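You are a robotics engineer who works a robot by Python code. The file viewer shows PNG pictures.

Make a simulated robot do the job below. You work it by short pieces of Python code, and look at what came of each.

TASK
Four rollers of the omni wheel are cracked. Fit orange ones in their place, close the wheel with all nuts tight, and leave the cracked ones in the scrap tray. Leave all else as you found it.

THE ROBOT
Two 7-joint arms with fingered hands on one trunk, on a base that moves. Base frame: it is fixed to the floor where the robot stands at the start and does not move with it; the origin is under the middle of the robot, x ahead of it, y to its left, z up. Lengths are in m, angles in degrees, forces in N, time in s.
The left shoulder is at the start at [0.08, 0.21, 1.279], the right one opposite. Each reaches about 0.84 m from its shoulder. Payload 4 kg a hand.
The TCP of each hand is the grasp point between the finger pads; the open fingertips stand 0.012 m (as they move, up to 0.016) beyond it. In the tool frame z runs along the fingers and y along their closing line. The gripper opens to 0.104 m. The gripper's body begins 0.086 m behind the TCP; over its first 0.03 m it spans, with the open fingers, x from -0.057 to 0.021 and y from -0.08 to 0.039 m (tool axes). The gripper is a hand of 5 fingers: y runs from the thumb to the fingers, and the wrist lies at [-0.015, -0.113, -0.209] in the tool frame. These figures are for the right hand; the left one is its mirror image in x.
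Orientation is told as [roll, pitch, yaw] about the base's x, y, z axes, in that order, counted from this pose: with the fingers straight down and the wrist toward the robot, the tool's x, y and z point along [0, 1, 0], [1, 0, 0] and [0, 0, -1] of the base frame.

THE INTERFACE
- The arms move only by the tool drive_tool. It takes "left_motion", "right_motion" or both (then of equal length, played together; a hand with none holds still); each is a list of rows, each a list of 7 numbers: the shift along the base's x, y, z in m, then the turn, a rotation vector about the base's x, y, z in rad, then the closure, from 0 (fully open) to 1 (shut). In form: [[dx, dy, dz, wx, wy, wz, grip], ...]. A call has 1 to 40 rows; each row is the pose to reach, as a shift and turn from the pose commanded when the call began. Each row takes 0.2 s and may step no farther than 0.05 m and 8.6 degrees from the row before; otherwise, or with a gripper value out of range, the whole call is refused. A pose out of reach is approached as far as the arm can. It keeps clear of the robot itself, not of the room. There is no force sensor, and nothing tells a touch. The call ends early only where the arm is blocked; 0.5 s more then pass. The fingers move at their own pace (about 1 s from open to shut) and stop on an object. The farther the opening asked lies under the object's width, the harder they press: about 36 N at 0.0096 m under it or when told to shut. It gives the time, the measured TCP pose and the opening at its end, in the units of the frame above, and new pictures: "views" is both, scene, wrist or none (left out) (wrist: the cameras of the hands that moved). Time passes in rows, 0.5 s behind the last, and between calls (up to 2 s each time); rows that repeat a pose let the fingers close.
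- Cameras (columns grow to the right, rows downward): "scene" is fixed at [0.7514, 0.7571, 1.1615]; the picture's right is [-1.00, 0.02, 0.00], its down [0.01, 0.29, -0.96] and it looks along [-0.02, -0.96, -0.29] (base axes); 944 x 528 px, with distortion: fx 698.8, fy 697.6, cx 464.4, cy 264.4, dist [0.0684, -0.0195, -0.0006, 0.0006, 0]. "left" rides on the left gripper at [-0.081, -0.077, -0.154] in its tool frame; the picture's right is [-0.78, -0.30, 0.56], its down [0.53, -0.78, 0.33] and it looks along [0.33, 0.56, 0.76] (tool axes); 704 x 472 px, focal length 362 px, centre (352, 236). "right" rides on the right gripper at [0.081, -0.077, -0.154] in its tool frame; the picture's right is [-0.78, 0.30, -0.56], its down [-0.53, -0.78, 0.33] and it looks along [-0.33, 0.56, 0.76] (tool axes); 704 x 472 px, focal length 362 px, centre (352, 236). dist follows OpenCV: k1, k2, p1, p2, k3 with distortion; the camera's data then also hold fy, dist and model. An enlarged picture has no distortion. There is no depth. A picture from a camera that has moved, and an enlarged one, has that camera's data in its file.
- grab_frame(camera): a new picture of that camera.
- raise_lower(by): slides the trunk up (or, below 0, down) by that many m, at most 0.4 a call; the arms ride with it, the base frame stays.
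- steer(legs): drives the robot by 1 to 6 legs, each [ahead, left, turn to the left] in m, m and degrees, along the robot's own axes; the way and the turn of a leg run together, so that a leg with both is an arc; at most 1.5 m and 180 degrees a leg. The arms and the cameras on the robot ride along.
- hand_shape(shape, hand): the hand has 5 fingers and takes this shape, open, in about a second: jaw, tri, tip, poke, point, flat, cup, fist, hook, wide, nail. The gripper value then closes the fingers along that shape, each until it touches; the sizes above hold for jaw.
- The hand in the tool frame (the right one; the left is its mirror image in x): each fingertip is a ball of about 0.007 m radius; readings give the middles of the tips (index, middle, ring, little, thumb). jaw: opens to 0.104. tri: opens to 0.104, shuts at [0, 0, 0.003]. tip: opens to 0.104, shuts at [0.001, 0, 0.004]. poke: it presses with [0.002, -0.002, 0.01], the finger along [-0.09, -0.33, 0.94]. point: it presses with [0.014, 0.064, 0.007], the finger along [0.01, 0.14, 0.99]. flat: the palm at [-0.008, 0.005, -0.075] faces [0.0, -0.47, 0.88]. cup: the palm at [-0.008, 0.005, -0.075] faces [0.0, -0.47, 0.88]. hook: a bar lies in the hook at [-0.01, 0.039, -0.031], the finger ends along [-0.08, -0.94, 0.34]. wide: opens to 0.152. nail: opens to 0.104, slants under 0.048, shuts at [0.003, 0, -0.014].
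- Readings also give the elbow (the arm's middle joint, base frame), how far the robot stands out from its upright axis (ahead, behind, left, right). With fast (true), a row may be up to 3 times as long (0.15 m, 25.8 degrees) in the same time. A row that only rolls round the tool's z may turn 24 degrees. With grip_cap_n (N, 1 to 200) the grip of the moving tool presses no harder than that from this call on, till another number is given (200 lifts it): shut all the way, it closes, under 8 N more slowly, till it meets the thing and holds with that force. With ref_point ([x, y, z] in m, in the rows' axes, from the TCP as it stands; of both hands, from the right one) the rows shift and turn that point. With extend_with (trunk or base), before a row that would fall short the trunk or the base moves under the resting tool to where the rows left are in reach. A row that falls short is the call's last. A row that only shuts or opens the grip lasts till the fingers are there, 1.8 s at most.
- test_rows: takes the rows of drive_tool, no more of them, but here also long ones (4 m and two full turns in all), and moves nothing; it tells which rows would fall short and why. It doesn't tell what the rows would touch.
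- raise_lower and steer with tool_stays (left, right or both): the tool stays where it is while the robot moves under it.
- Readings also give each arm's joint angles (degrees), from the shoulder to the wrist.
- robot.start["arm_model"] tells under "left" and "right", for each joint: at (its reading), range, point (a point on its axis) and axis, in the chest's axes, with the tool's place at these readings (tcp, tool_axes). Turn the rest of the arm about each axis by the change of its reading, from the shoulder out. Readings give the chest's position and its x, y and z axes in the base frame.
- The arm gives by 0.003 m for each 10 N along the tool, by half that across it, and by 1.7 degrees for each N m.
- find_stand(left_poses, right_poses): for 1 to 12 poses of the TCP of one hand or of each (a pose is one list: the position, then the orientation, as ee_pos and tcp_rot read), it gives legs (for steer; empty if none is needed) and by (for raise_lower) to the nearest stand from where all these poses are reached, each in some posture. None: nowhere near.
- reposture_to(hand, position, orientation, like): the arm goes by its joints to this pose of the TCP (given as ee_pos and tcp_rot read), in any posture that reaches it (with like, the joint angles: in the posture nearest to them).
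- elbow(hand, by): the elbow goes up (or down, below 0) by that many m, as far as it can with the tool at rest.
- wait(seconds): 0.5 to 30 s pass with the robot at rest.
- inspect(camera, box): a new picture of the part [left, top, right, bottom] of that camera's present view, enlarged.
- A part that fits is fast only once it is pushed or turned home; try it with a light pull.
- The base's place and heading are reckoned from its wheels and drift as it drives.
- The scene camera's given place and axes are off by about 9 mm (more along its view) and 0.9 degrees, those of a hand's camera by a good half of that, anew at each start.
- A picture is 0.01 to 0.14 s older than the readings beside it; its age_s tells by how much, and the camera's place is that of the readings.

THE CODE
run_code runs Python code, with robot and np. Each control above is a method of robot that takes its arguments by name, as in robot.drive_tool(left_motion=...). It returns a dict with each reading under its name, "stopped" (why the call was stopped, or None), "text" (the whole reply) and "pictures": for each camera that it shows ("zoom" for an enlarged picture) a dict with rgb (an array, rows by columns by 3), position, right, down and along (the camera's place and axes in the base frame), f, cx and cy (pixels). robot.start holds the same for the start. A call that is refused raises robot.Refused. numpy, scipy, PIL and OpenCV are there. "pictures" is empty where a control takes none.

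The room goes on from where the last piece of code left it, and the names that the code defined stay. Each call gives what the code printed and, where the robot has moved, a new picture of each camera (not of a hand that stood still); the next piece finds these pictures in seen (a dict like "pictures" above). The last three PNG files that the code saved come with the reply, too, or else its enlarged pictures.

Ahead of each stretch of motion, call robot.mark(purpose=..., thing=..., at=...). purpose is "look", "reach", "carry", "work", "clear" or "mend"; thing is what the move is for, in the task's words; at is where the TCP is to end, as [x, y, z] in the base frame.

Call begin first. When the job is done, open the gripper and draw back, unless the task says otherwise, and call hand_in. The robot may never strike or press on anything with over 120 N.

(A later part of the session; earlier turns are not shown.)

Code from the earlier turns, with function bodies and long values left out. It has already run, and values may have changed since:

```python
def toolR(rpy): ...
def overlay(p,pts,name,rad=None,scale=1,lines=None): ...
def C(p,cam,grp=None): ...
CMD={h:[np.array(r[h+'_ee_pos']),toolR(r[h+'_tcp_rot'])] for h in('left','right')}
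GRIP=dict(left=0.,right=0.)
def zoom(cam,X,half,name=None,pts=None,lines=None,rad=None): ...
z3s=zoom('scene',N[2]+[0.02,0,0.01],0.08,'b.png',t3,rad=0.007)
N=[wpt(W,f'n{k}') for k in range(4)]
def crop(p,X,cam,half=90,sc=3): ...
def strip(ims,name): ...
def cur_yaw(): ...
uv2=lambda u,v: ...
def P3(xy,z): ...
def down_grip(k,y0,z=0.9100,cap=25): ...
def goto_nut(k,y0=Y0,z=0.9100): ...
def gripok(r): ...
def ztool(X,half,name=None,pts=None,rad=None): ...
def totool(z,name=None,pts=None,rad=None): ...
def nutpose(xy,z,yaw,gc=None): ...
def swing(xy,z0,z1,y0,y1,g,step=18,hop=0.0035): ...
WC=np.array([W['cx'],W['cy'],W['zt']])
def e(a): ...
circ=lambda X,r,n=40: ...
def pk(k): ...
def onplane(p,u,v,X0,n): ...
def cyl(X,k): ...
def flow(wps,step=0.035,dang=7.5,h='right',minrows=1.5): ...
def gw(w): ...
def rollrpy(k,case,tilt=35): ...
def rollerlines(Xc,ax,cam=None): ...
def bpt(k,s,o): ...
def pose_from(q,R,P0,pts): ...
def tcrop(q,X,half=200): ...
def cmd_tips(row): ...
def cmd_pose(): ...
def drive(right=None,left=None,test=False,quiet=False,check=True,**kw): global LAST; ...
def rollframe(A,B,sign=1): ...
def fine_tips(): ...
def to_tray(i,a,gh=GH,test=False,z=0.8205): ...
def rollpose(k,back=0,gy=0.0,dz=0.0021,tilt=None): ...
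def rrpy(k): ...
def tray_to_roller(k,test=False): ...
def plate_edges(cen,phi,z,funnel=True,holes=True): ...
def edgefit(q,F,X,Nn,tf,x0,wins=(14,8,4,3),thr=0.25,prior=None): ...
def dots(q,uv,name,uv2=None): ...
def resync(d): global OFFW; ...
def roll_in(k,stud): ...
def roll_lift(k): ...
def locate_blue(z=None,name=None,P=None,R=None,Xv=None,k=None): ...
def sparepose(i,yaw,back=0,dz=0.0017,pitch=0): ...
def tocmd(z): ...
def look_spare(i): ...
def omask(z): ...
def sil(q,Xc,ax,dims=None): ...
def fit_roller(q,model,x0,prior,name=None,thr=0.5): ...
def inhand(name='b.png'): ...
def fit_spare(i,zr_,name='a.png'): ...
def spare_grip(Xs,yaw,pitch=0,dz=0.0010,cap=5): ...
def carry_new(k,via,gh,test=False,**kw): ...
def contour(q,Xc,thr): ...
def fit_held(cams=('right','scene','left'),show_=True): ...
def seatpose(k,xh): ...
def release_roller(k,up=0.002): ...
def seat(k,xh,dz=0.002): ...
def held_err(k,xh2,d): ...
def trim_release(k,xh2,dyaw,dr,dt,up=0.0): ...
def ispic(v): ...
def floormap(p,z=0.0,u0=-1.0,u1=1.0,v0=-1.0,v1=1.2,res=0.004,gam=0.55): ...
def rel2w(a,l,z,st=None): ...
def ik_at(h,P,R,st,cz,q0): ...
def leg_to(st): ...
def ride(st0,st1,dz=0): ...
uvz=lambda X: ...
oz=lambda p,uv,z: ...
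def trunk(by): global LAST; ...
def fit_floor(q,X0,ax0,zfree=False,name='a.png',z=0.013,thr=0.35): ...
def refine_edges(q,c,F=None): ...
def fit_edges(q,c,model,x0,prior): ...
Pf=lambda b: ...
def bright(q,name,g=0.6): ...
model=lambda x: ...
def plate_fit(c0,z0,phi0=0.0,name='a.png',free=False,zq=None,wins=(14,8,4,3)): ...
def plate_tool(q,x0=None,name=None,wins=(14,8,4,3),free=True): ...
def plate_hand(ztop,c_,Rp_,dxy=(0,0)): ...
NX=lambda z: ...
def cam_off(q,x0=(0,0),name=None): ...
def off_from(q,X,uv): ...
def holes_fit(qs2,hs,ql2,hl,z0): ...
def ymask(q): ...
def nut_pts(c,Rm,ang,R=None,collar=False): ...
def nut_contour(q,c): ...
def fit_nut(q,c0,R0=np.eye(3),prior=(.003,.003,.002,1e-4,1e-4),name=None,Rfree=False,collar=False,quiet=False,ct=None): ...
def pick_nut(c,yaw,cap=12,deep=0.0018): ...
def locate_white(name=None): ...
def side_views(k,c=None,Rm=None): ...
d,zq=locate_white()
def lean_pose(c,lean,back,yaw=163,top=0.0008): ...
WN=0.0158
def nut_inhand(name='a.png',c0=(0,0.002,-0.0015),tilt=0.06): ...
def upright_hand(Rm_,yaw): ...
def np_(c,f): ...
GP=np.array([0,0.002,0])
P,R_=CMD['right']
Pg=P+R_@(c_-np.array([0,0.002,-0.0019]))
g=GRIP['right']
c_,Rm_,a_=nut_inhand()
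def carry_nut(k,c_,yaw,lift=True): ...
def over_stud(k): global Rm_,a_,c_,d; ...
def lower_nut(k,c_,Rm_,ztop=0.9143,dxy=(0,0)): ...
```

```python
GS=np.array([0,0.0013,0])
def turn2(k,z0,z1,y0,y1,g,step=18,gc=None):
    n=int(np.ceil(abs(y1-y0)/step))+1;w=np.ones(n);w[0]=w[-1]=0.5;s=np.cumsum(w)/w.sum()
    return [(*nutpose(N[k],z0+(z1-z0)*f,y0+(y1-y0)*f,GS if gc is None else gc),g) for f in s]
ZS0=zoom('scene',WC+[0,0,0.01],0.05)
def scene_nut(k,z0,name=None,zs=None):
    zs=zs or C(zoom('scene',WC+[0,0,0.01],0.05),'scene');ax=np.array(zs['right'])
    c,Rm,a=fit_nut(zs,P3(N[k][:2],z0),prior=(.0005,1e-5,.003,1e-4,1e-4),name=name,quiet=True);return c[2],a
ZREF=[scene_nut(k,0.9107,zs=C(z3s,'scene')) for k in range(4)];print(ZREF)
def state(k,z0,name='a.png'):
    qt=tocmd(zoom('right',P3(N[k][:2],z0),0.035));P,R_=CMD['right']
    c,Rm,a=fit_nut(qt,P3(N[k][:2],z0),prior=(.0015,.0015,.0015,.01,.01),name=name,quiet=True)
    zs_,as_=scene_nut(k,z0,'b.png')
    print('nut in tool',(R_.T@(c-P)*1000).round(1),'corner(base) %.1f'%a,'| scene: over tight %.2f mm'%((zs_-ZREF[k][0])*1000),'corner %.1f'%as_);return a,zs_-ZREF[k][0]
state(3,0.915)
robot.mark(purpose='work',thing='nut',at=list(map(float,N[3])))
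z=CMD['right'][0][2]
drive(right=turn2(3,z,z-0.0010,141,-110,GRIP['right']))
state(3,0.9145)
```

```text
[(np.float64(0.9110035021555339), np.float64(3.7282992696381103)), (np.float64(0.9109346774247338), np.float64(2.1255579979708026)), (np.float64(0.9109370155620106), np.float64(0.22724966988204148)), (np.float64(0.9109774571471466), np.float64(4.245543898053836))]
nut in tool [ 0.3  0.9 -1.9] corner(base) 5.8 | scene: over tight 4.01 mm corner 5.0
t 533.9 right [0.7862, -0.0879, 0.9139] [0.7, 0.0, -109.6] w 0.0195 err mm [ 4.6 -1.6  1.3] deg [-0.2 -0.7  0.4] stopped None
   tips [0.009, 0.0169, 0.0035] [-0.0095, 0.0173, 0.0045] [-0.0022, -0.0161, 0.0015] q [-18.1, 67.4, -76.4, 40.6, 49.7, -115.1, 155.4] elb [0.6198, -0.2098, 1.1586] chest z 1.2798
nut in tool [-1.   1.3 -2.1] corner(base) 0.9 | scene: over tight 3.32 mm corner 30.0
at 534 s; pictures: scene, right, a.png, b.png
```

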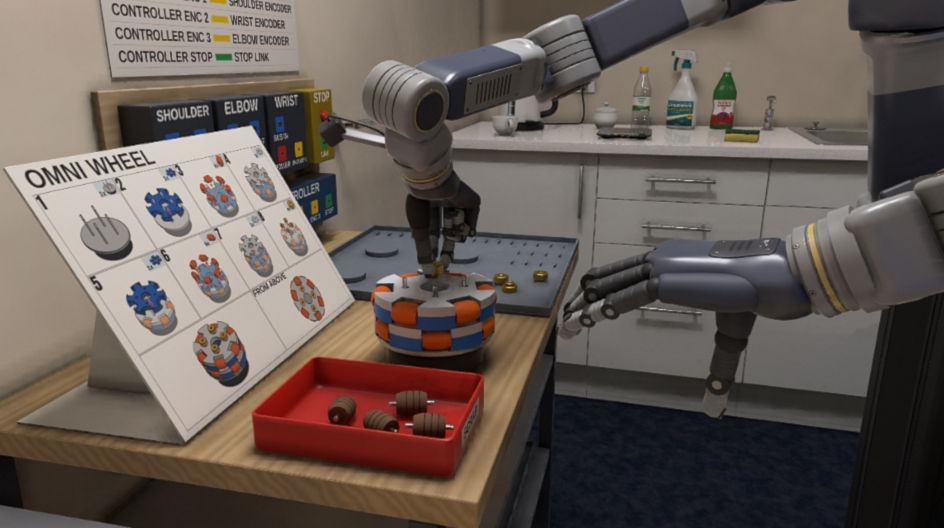

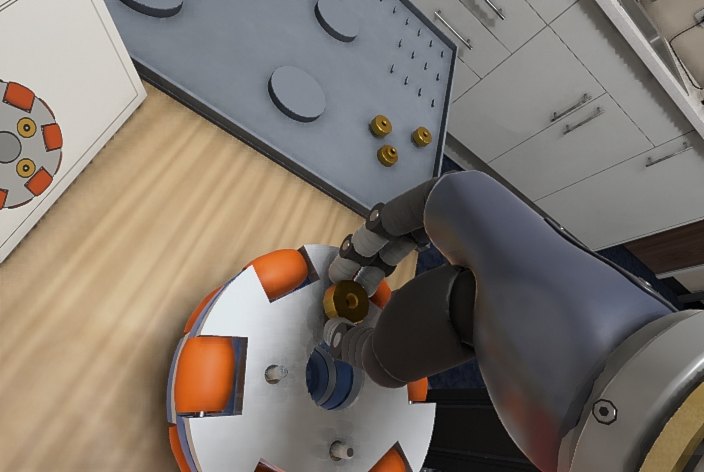

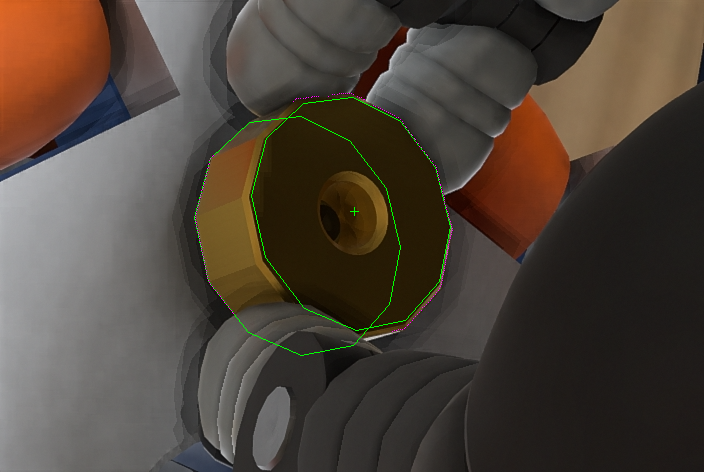

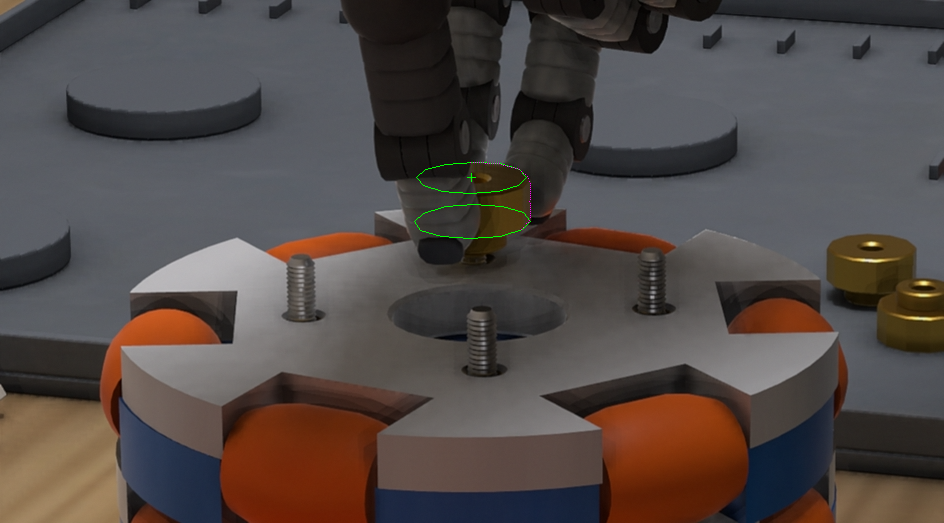

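```python
GOP=gw(0.034)
def cycle(k,h,y0,y1,cap=10,g=None,hop=0.003,step=20,deep=0.0016):
    """open, swing back to y0, close on the nut (h over its tight height), turn clockwise to y1"""
    g=gw(WN) if g is None else g;z=0.9107+h-deep;yc=cur_yaw();yc+=360*round((-60-yc)/360) if abs(yc)>170 else 0
    P,R_=CMD['right'];s=[(P,R_,GOP)]
    n=int(np.ceil((y0-yc-16)/23));Y=np.r_[yc+8+np.arange(n+1)/n*(y0-yc-16)]
    s+=[(*nutpose(N[k],z+hop,y,GS),GOP) for y in Y]+[(*nutpose(N[k],z,y0,GS),GOP),(*nutpose(N[k],z,y0,GS),g)]
    s+=turn2(k,z,max(z+(y1-y0)/360*0.001,0.9107-deep),y0,y1,g,step)
    return drive(right=s,grip_cap_n=cap)
h=0.0033
a,h=(cycle(3,h,143,-104),state(3,0.9107+h-0.0007))[1]
```

```text
t 543.0 right [0.784, -0.0874, 0.9126] [0.6, 0.2, -103.5] w 0.0195 err mm [ 2.5 -1.1  0.9] deg [ 0.1 -0.6  0.5] stopped None
   tips [0.0078, 0.0166, 0.005] [-0.0092, 0.0156, 0.0034] [-0.0012, -0.016, 0.0021] q [-16.8, 66.3, -76.1, 44.8, 46.3, -115.4, 151.4] elb [0.6153, -0.2151, 1.1521] chest z 1.2774
nut in tool [ 0.1  1.5 -2.6] corner(base) 0.4 | scene: over tight 2.64 mm corner 1.3
at 543 s; pictures: scene, right, a.png, b.png
```

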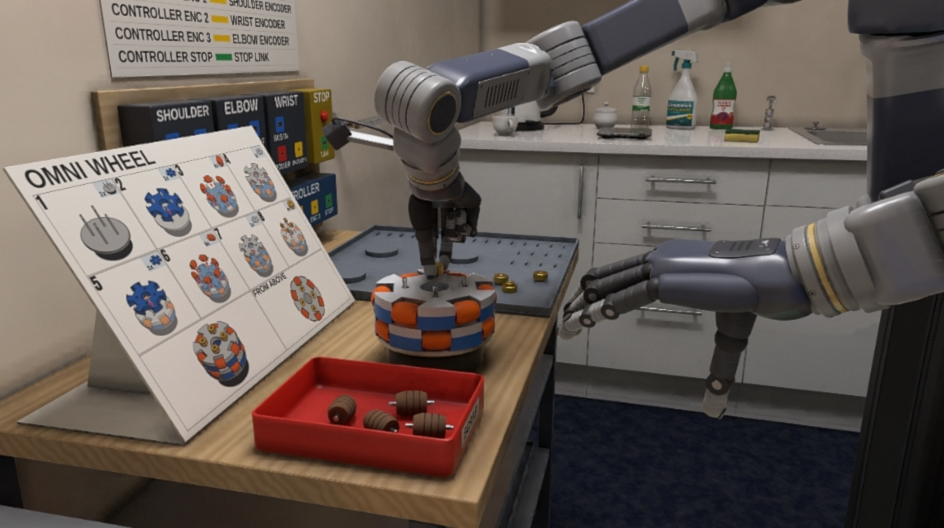

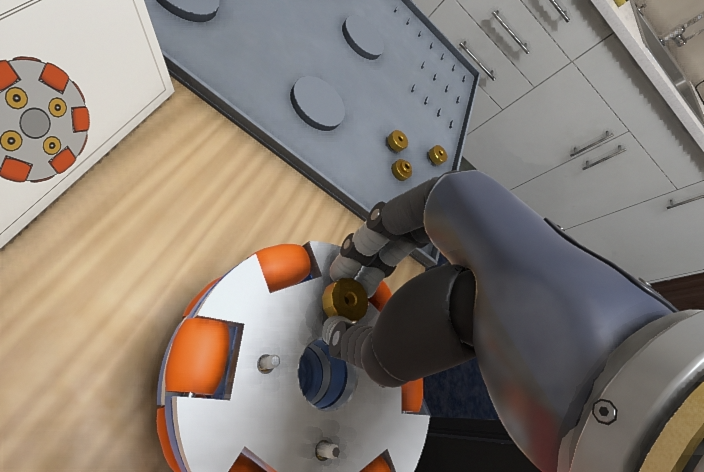

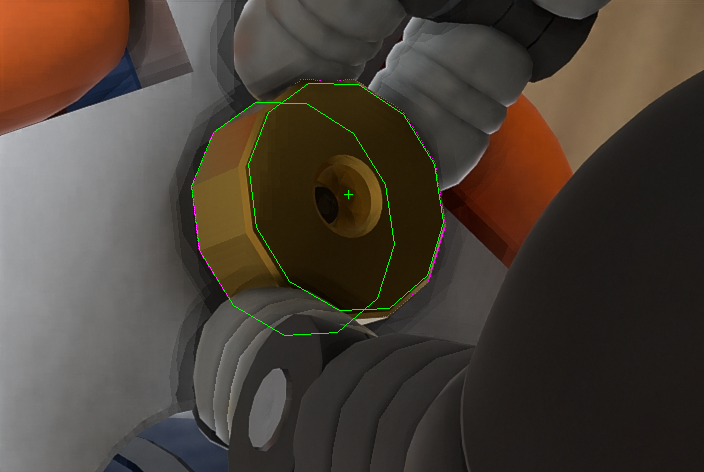

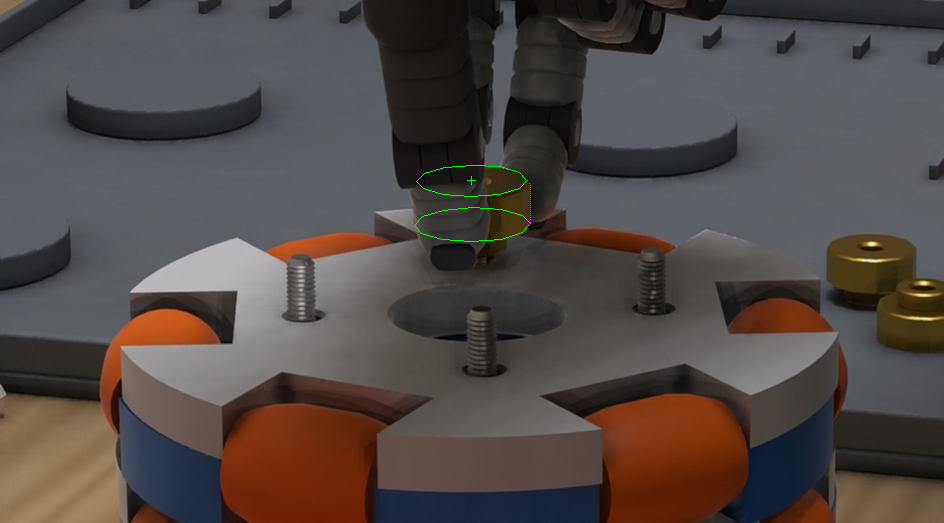

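```python
def run_down(k,h,y0,y1,stop=0.0008,**kw):
    while h>stop:
        cycle(k,h,y0,y1,**kw);a,h2=state(k,0.9107+h-0.0007)
        if not 0.00035<h-h2<0.0011: print('UNEXPECTED',h,h2);return h2
        h=h2
    return h
h=run_down(3,h,143,-104)
```

```text
t 552.0 right [0.7839, -0.0872, 0.9109] [0.4, 0.0, -103.6] w 0.0186 err mm [ 2.4 -0.9 -0.2] deg [-0.1 -0.4  0.4] stopped None
   tips [0.0078, 0.0166, 0.005] [-0.0089, 0.0156, 0.004] [-0.0009, -0.0173, 0.0015] q [-17.0, 65.9, -75.2, 44.6, 45.3, -115.6, 151.0] elb [0.614, -0.2159, 1.1524] chest z 1.2772
nut in tool [ 0.   0.9 -3.1] corner(base) 0.3 | scene: over tight 1.97 mm corner 0.1
t 560.8 right [0.7848, -0.087, 0.9099] [0.3, -0.2, -103.8] w 0.0197 err mm [ 3.3 -0.7 -0.5] deg [-0.3 -0.2  0.2] stopped None
   tips [0.0082, 0.0155, 0.0025] [-0.0095, 0.0169, 0.004] [-0.0016, -0.0166, 0.0027] q [-17.4, 65.6, -74.6, 43.7, 44.7, -115.4, 150.6] elb [0.6161, -0.2121, 1.1493] chest z 1.2792
nut in tool [-0.5  1.6 -3.5] corner(base) 1.5 | scene: over tight 1.33 mm corner 0.8
t 569.5 right [0.7843, -0.0865, 0.9098] [0.6, 0.1, -103.4] w 0.0197 err mm [ 2.8 -0.2  0.1] deg [-0.  -0.6  0.6] stopped None
   tips [0.0089, 0.0168, 0.0036] [-0.009, 0.0163, 0.003] [-0.0007, -0.0155, 0.0022] q [-17.1, 65.6, -74.8, 44.4, 44.8, -115.3, 150.8] elb [0.6133, -0.2124, 1.148] chest z 1.2789
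nut in tool [ 0.1  1.9 -2.9] corner(base) 1.6 | scene: over tight 0.66 mm corner 0.0
at 569 s; pictures: scene, a.png, b.png
```

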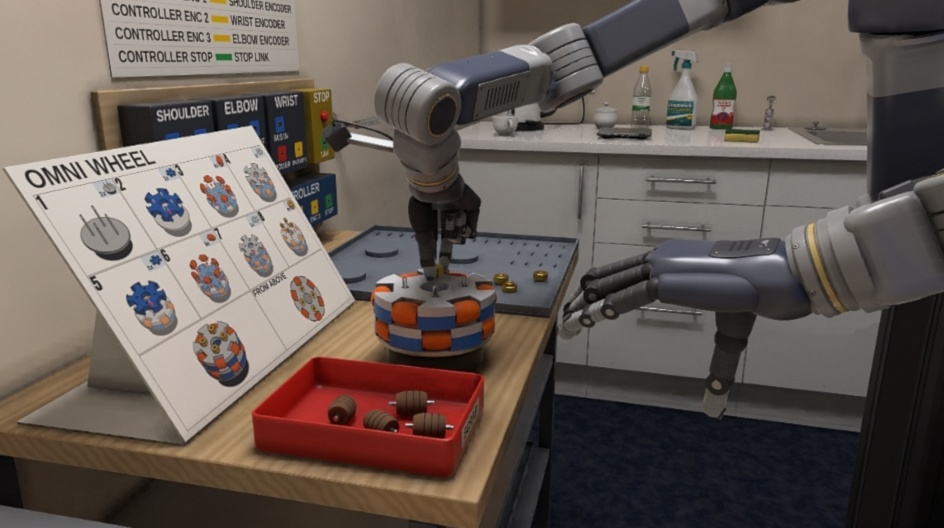

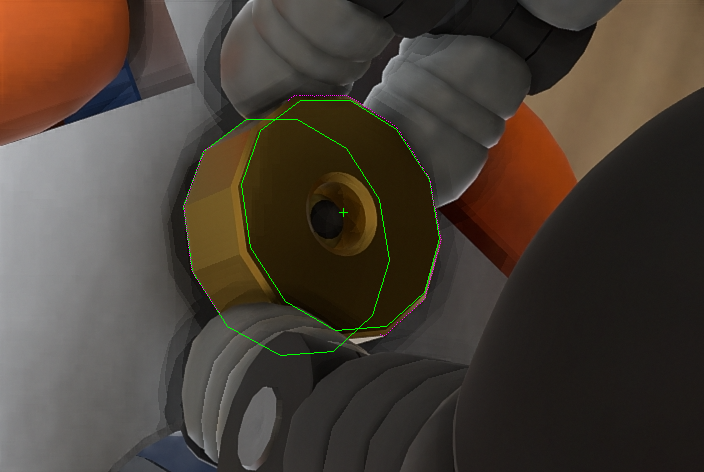

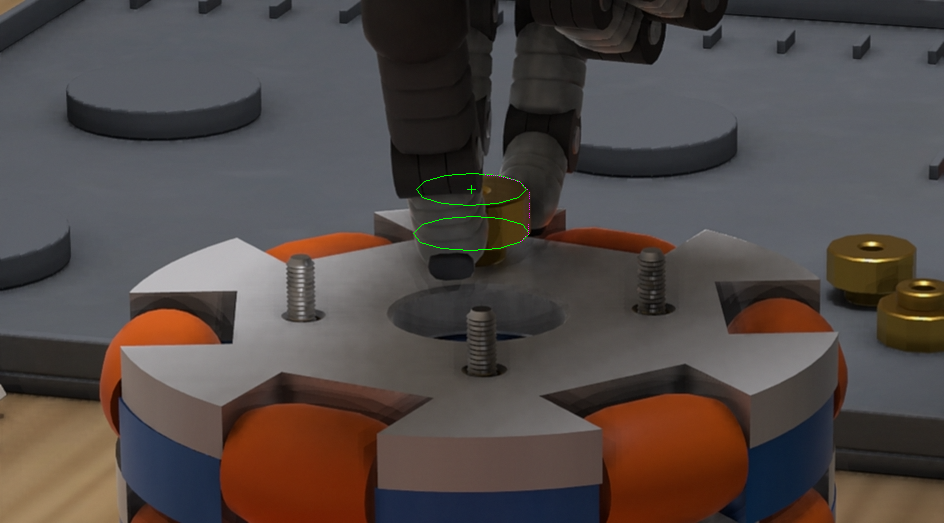

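```python
cycle(3,h,146,-111,cap=25,g=gw(0.010),deep=0.0007,step=18)
a,h=state(3,0.9107)
```

```text
t 578.2 right [0.785, -0.0867, 0.9095] [0.3, 0.2, -110.5] w 0.0172 err mm [ 3.4 -0.4 -0.5] deg [ 0.1 -0.4  0.5] stopped None
   tips [0.0088, 0.0146, 0.0036] [-0.0084, 0.0158, 0.0029] [-0.0013, -0.0142, 0.0016] q [-18.7, 66.8, -74.2, 39.5, 48.3, -115.4, 155.1] elb [0.6173, -0.2044, 1.1524] chest z 1.2788
nut in tool [-0.3  1.9 -2.7] corner(base) 29.4 | scene: over tight 0.02 mm corner 2.2
at 578 s; pictures: scene, right, a.png, b.png
```

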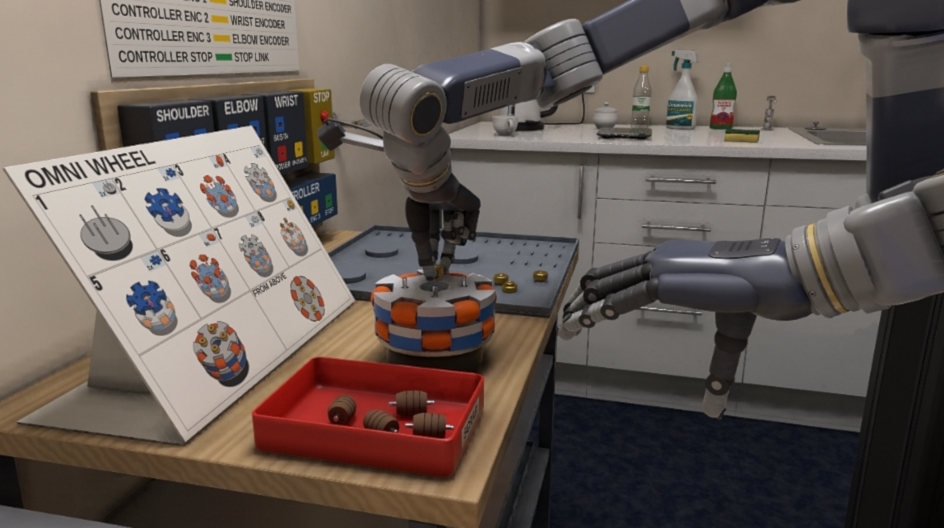

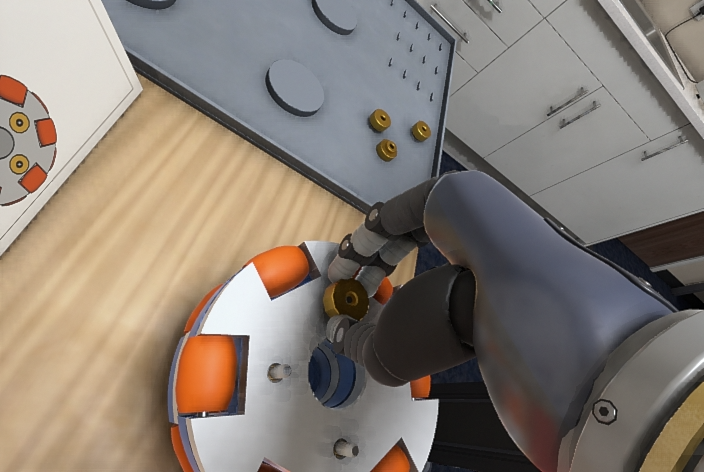

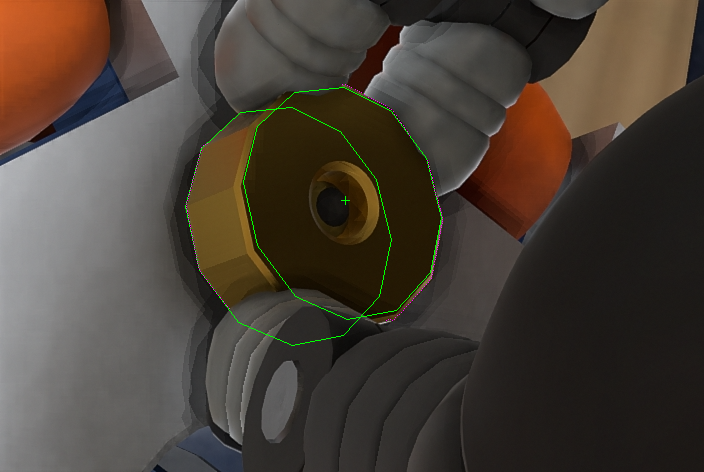

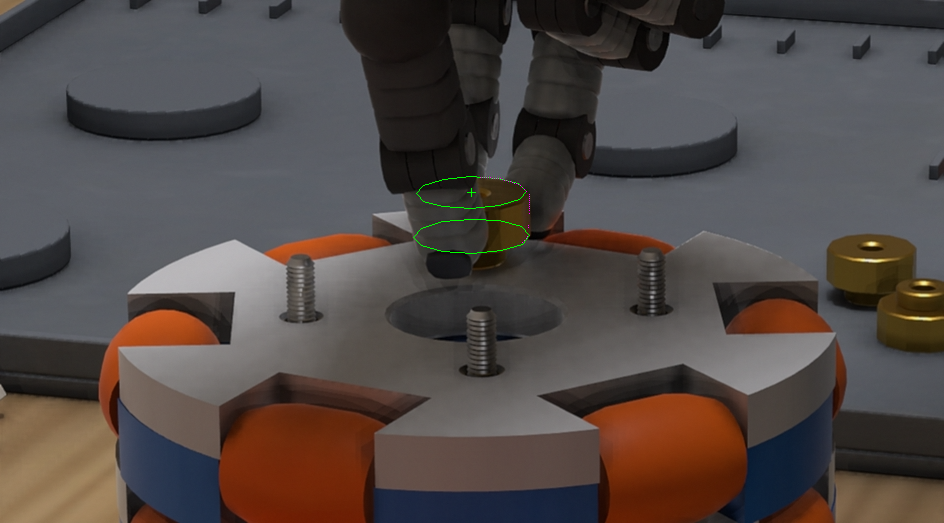

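```python
def tighten(k,y0,y1,cap=34,g=None,deep=0.0003):
    g=gw(0.009) if g is None else g;z=0.9107-deep;yc=cur_yaw();P,R_=CMD['right'];s=[(P,R_,gw(0.030))]
    n=int(np.ceil(abs(y0-yc)/20));s+=[(*nutpose(N[k],z,yc+(y0-yc)*(i+1)/n,GS),gw(0.030)) for i in range(n)]
    s+=[(*nutpose(N[k],z,y0,GS),g)]+turn2(k,z,z,y0,y1,g,8)
    return drive(right=s,grip_cap_n=cap)
tighten(3,-76,-101)
a,h=state(3,0.9107)
```

```text
t 582.1 right [0.785, -0.0873, 0.9098] [0.1, -0.2, -100.7] w 0.0133 err mm [ 3.6 -1.1 -0.6] deg [-0.2 -0.1  0.3] stopped None
   tips [0.0098, 0.0147, 0.0044] [-0.0081, 0.0161, 0.0042] [-0.0024, -0.0162, 0.0027] q [-16.4, 66.1, -77.2, 45.9, 45.9, -114.8, 149.4] elb [0.6172, -0.2156, 1.1563] chest z 1.2779
nut in tool [-0.9  1.2 -2.3] corner(base) 13.6 | scene: over tight 0.00 mm corner 16.5
at 582 s; pictures: scene, right, a.png, b.png
```

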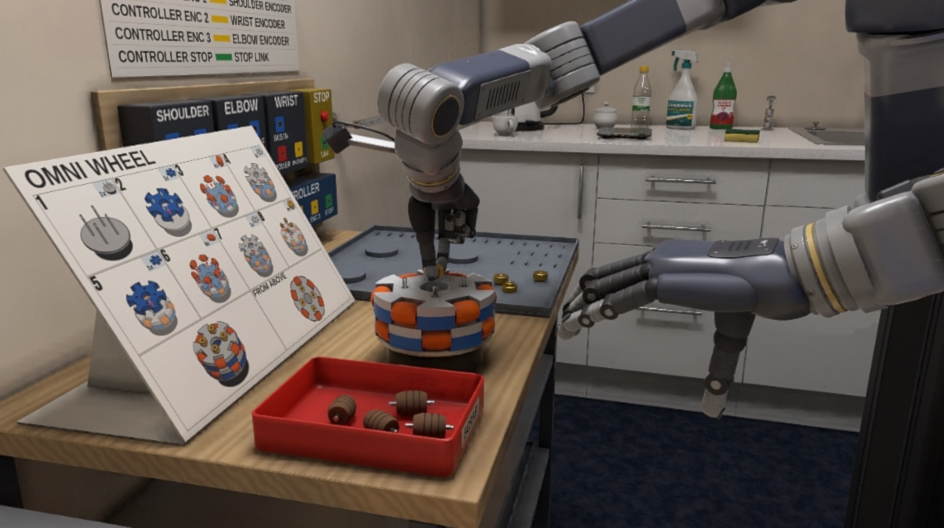

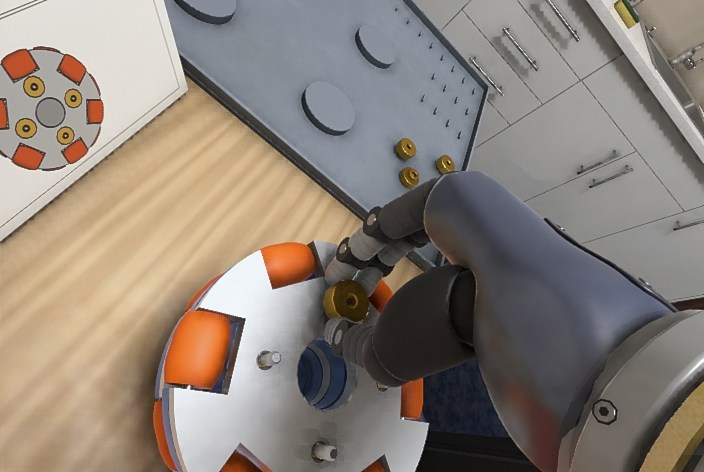

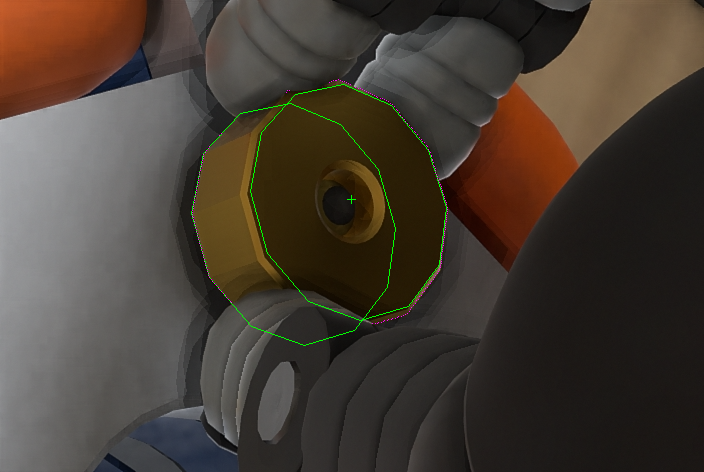

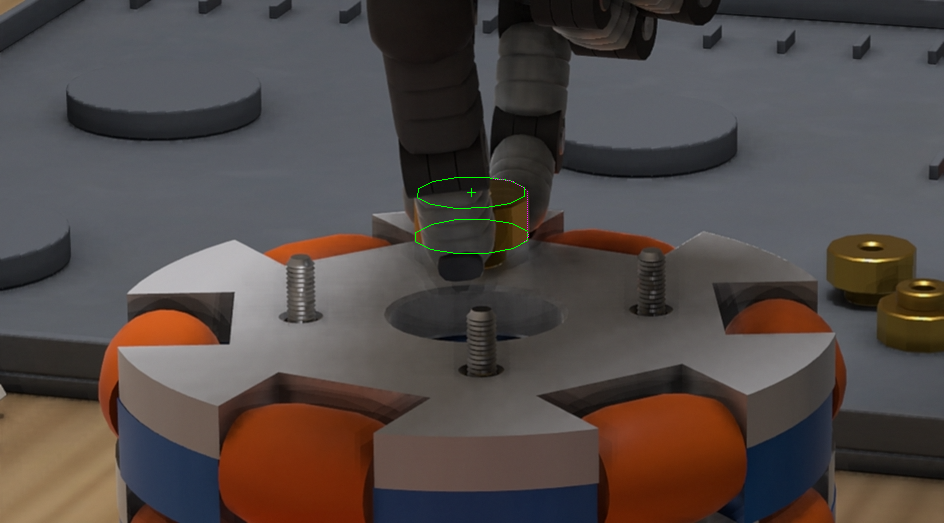

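```python
tighten(3,-45,-67)
a,h=state(3,0.9107)
z=CMD['right'][0][2]
drive(right=turn2(3,z,z,-67,-87,GRIP['right'],8))
a,h=state(3,0.9107)
```

```text
t 586.2 right [0.7845, -0.0847, 0.9111] [0.2, -0.1, -66.3] w 0.0153 err mm [3.9 1.6 0.7] deg [-0.  -0.2  0.7] stopped None
   tips [0.0099, 0.0132, 0.0026] [-0.0104, 0.0164, 0.0039] [-0.0029, -0.0134, 0.0015] q [-5.9, 66.5, -90.2, 68.0, 40.3, -105.9, 130.3] elb [0.6168, -0.2693, 1.1591] chest z 1.2784
nut in tool [-2.1  2.  -2.5] corner(base) 6.7 | scene: over tight -0.01 mm corner 5.4
t 587.3 right [0.785, -0.0859, 0.9108] [0.1, -0.2, -86.3] w 0.0152 err mm [3.9 0.3 0.4] deg [-0.2 -0.1  0.7] stopped None
   tips [0.0099, 0.0132, 0.0026] [-0.0104, 0.0164, 0.0039] [-0.0019, -0.0149, 0.0023] q [-12.3, 65.6, -82.3, 55.7, 42.9, -112.2, 141.3] elb [0.6165, -0.2378, 1.151] chest z 1.2784
nut in tool [-1.5  1.7 -2.4] corner(base) 17.6 | scene: over tight -2.32 mm corner 17.6
at 587 s; pictures: scene, right, a.png, b.png
```

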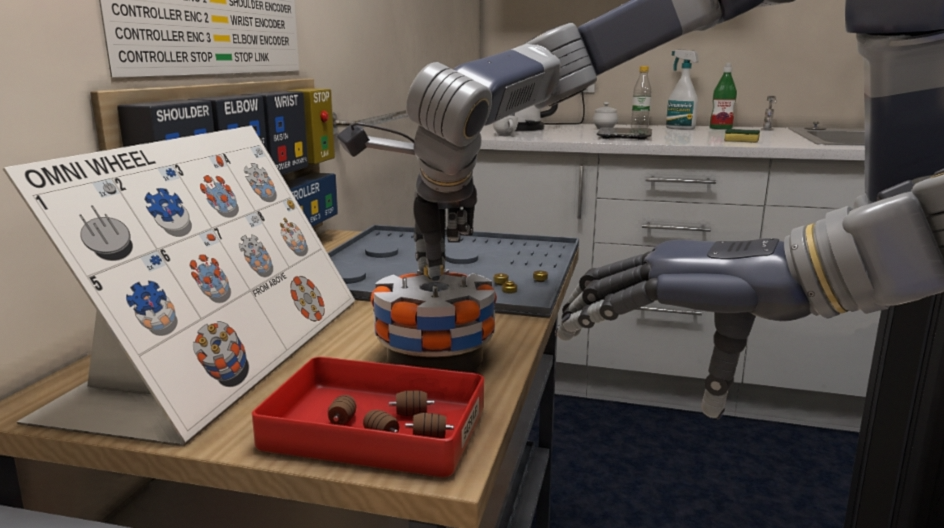

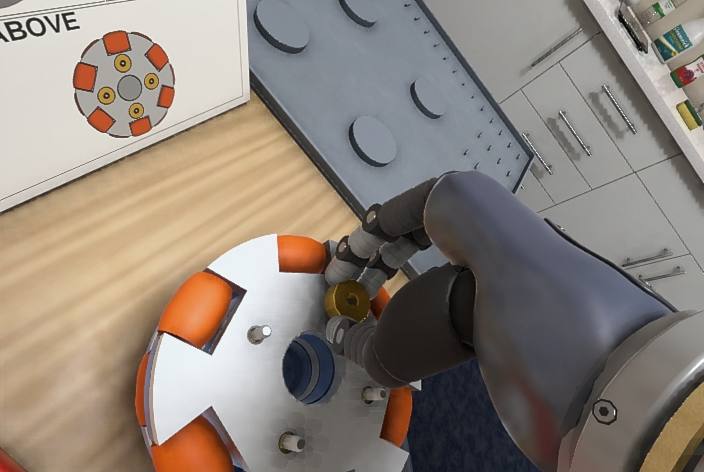

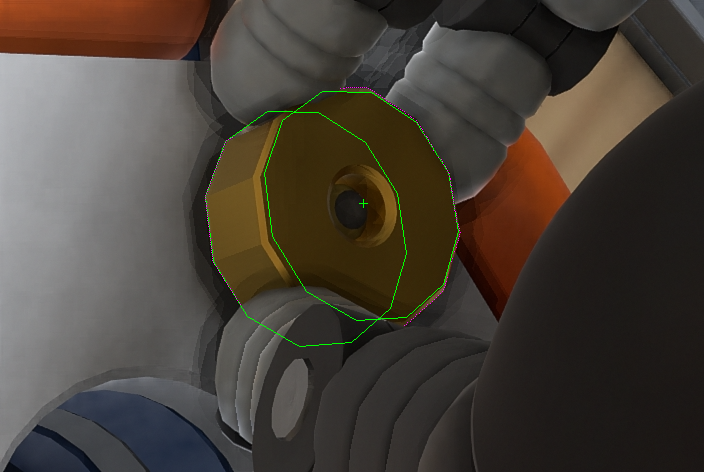

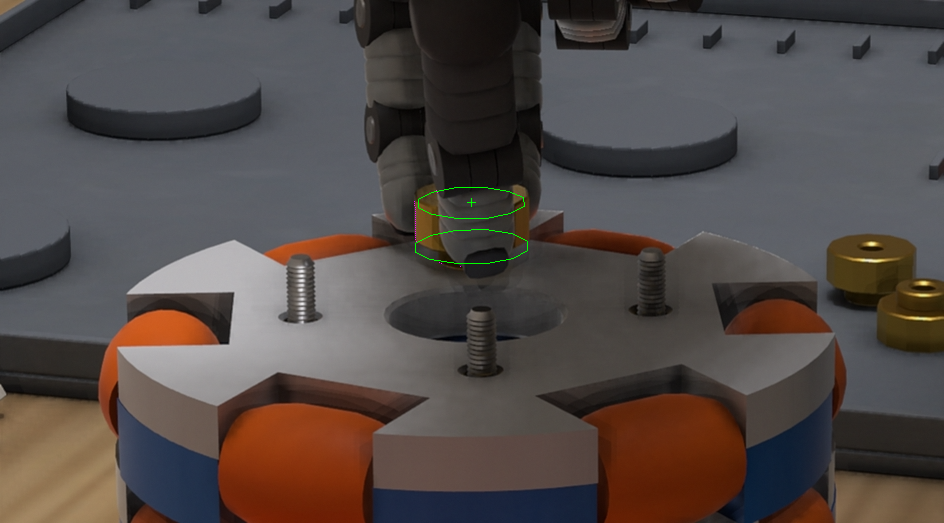

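```python
P,R_=CMD['right']
robot.mark(purpose='clear',thing='nut',at=list(map(float,P+[0,0,0.02])))
drive(right=[(P,R_,GOP),(P+[0,0,0.008],R_,GOP),(P+[0,0,0.02],R_,GOP)])
a,h=state(3,0.9107)
zs=C(zoom('scene',WC,0.085),'scene')
strip([crop(p,N[3],'scene',70) for p in(z3s,zoom('scene',WC,0.085))],'c.png')
```

```text
t 589.2 right [0.7843, -0.0851, 0.9318] [0.2, 0.0, -86.3] w 0.0339 err mm [3.2 1.1 1.4] deg [ 0.  -0.2  0.7] stopped None
   tips [0.009, 0.024, 0.0036] [-0.0088, 0.0244, 0.0044] [0.001, -0.026, 0.0026] q [-11.5, 68.0, -82.7, 57.9, 45.3, -114.4, 141.8] elb [0.6215, -0.241, 1.1613] chest z 1.2768
nut in tool [-0.7  1.8 18.2] corner(base) 19.0 | scene: over tight -3.04 mm corner 17.1
at 589 s; pictures: scene, right, a.png, b.png, c.png
```

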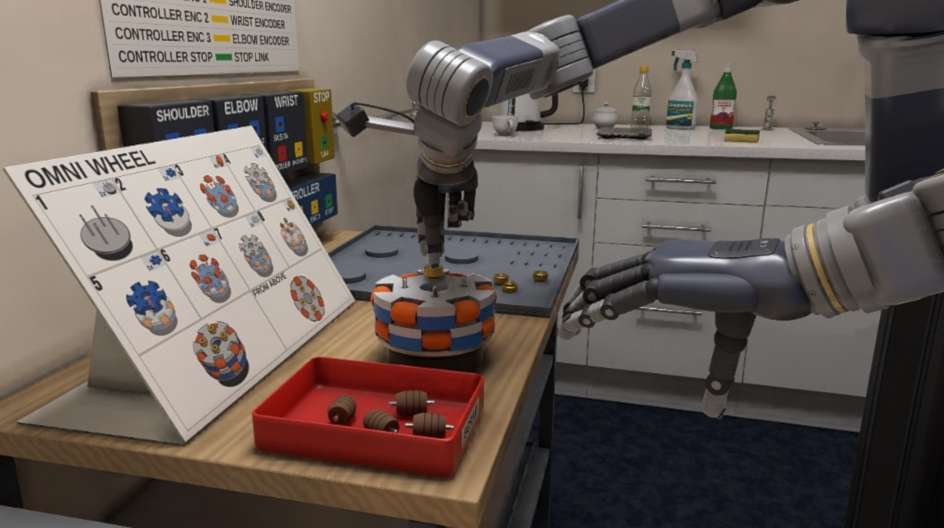

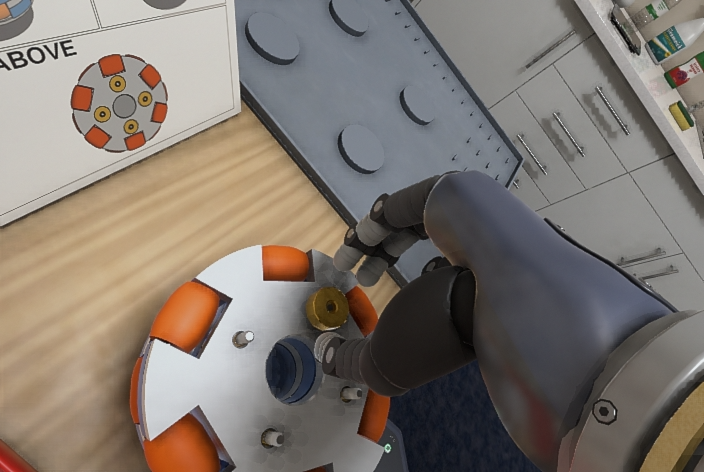

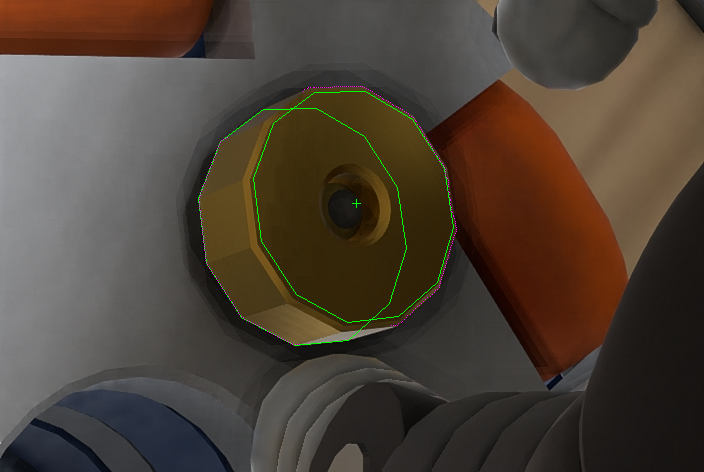

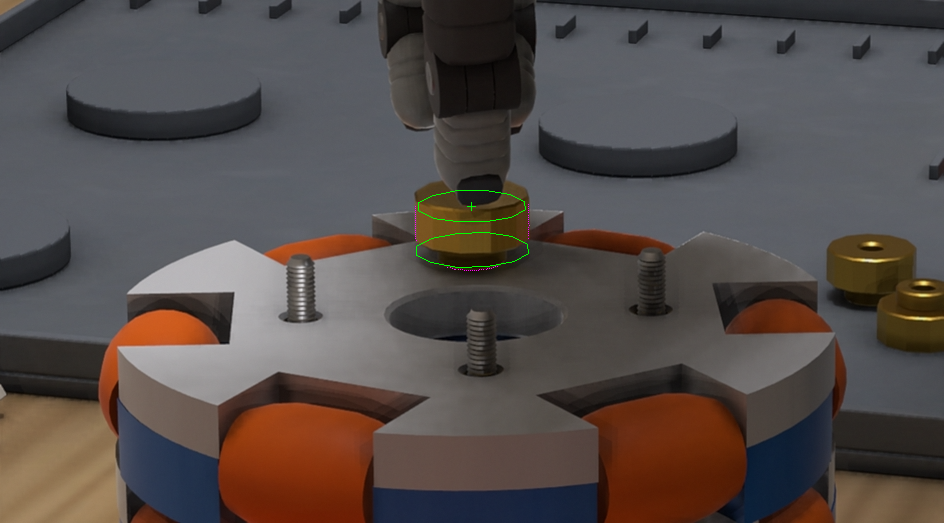

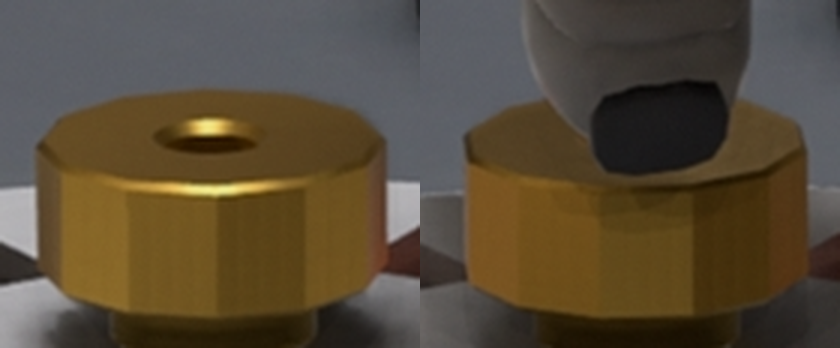

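```python
def goto_mat(c,yaw,hover=0.020):
    Pe,Re=nutpose(c,c[2]+hover,yaw,GP);P,R_=CMD['right'];y0=cur_yaw();fy=lambda f:[0,0,y0+(yaw-y0)*f];g=gw(0.036)
    robot.mark(purpose='reach',thing='nut',at=list(map(float,Pe-[0,0,hover+0.002])))
    d=Pe-P;d[2]=0;u=d/np.linalg.norm(d);Pw=P+u*((P3((WC+0.11*u)[:2],0)-P)@u);Pw[2]=0.93
    s=flow([(P3((P+0.02*u)[:2],0.938),fy(0.08),g),(Pw,fy(0.45),g),(Pe-0.02*u+[0,0,0.028],fy(0.93),g),(Pe,fy(1),g)],step=0.036,dang=8)
    return drive(right=s)
goto_mat(np.array([0.6762,-0.3336,0.821]),17.3)
q=tocmd(zoom('right',np.array([0.6762,-0.3336,0.821]),0.045));cB,_,aB=fit_nut(q,np.array([0.6762,-0.3336,0.821]),name='a.png')
```

```text
t 593.6 right [0.6778, -0.334, 0.8415] [-0.2, 0.1, 17.6] w 0.0352 err mm [3.5 0.2 0.5] deg [-0.2  0.   0.3] stopped None
   tips [0.0091, 0.0245, 0.0044] [-0.0093, 0.0248, 0.0035] [0.001, -0.026, 0.0026] q [63.5, 84.7, -139.6, 99.1, 15.2, -13.3, 70.9] elb [0.4163, -0.5183, 1.2671] chest z 1.2801
nut [ 0.6771 -0.3357  0.8211] tilt [0. 0.] corner at 1.4 R 0.0124 224 231 rms 0.30
at 594 s; pictures: scene, right, a.png
```

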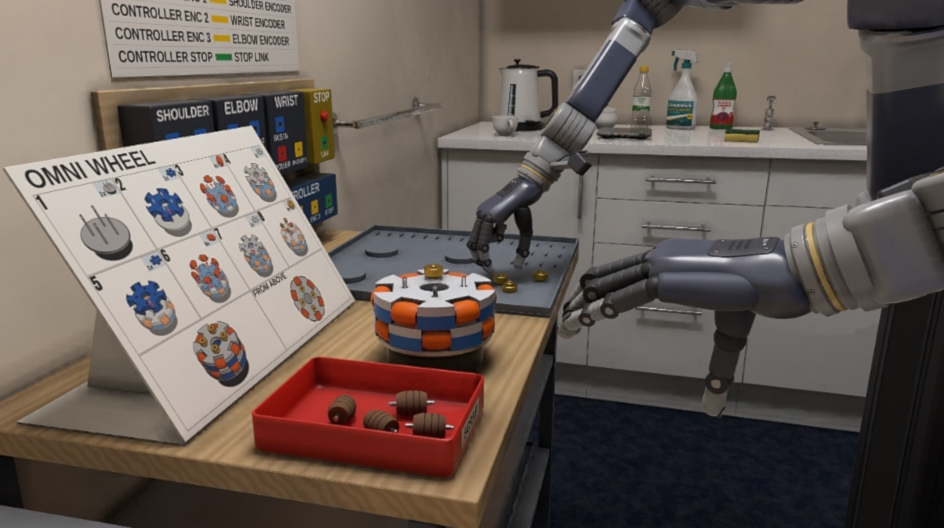

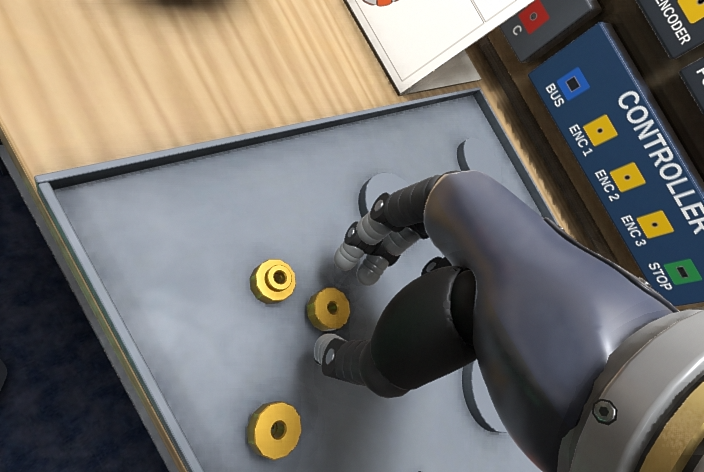

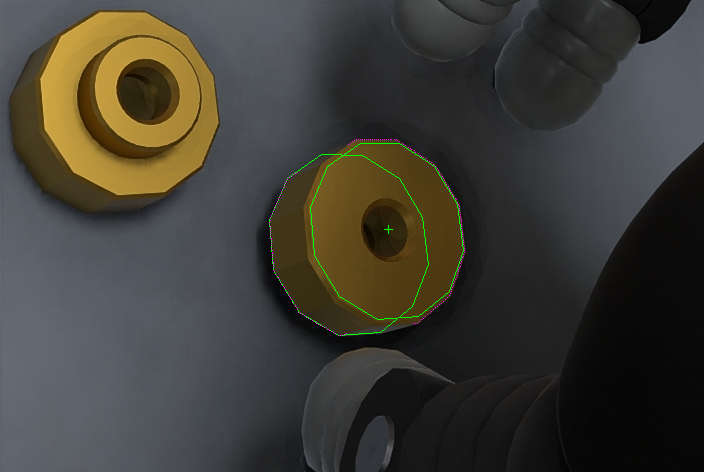

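```python
GP=np.array([0,0.0015,0])
def pick_nut(c,yaw,deep=0.0017):
    global c_,Rm_,a_
    Pg,Rg=nutpose(c,c[2]-deep,yaw,GP);P0,R0_=CMD['right'];y0=cur_yaw();y0+=360*round((yaw-y0)/360);g=GRIP['right']
    s=[(Pg+(P0-Pg)*np.array([a,a,b]),toolR([0,0,yaw+(y0-yaw)*a]),g) for a,b in((0.4,0.7),(0.05,0.38),(0,0.1),(0,0))]+[(Pg,Rg,gw(WN))]
    drive(right=s,grip_cap_n=8)
    c_,Rm_,a_=nut_inhand()
    if not(-0.003<c_[2]<0.0 and abs(c_[0])<0.0012): raise RuntimeError('poor grip')
    drive(right=[(Pg+[0,0,h],Rg,gw(WN)) for h in(0.003,0.008,0.014)])
    c_,Rm_,a_=nut_inhand()
pick_nut(cB,16.4)
qF=tocmd(zoom('right',np.array([0.667,-0.300,0.812]),0.04))
cF,RF,aF=fit_nut(qF,np.array([0.667,-0.300,0.806]),np.diag([1.,-1,-1]),name='b.png',collar=True)
```

```text
t 596.1 right [0.6782, -0.3366, 0.8204] [0.0, 0.3, 17.0] w 0.0191 err mm [ 2.5 -0.5  1. ] deg [-0.1  0.3  0.6] stopped None
   tips [0.0085, 0.0146, 0.0042] [-0.0089, 0.0158, 0.0039] [-0.0002, -0.0172, 0.0022] q [63.9, 80.4, -139.8, 95.5, 13.6, -13.1, 69.8] elb [0.415, -0.5211, 1.2445] chest z 1.2801
nut [-0.0006  0.0011 -0.0022] tilt [ 1.7 -0. ] corner at 15.1 R 0.0124 216 250 rms 0.37
t 597.3 right [0.6793, -0.3353, 0.8331] [0.0, 0.3, 16.6] w 0.0191 err mm [ 3.6  0.8 -0.3] deg [-0.1  0.3  0.2] stopped None
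   tips [0.0085, 0.0146, 0.0042] [-0.0089, 0.0158, 0.0039] [-0.0003, -0.0169, 0.003] q [63.8, 82.9, -139.4, 97.9, 15.2, -13.8, 70.4] elb [0.4147, -0.5192, 1.26] chest z 1.2801
nut [-0.0008  0.0012 -0.0018] tilt [ 1.2 -0.4] corner at 15.1 R 0.0124 220 251 rms 0.40
nut [ 0.6665 -0.3011  0.8047] tilt [-0.  0.] corner at 25.7 R 0.0124 216 262 rms 0.43
at 597 s; pictures: scene, right, a.png, b.png
```

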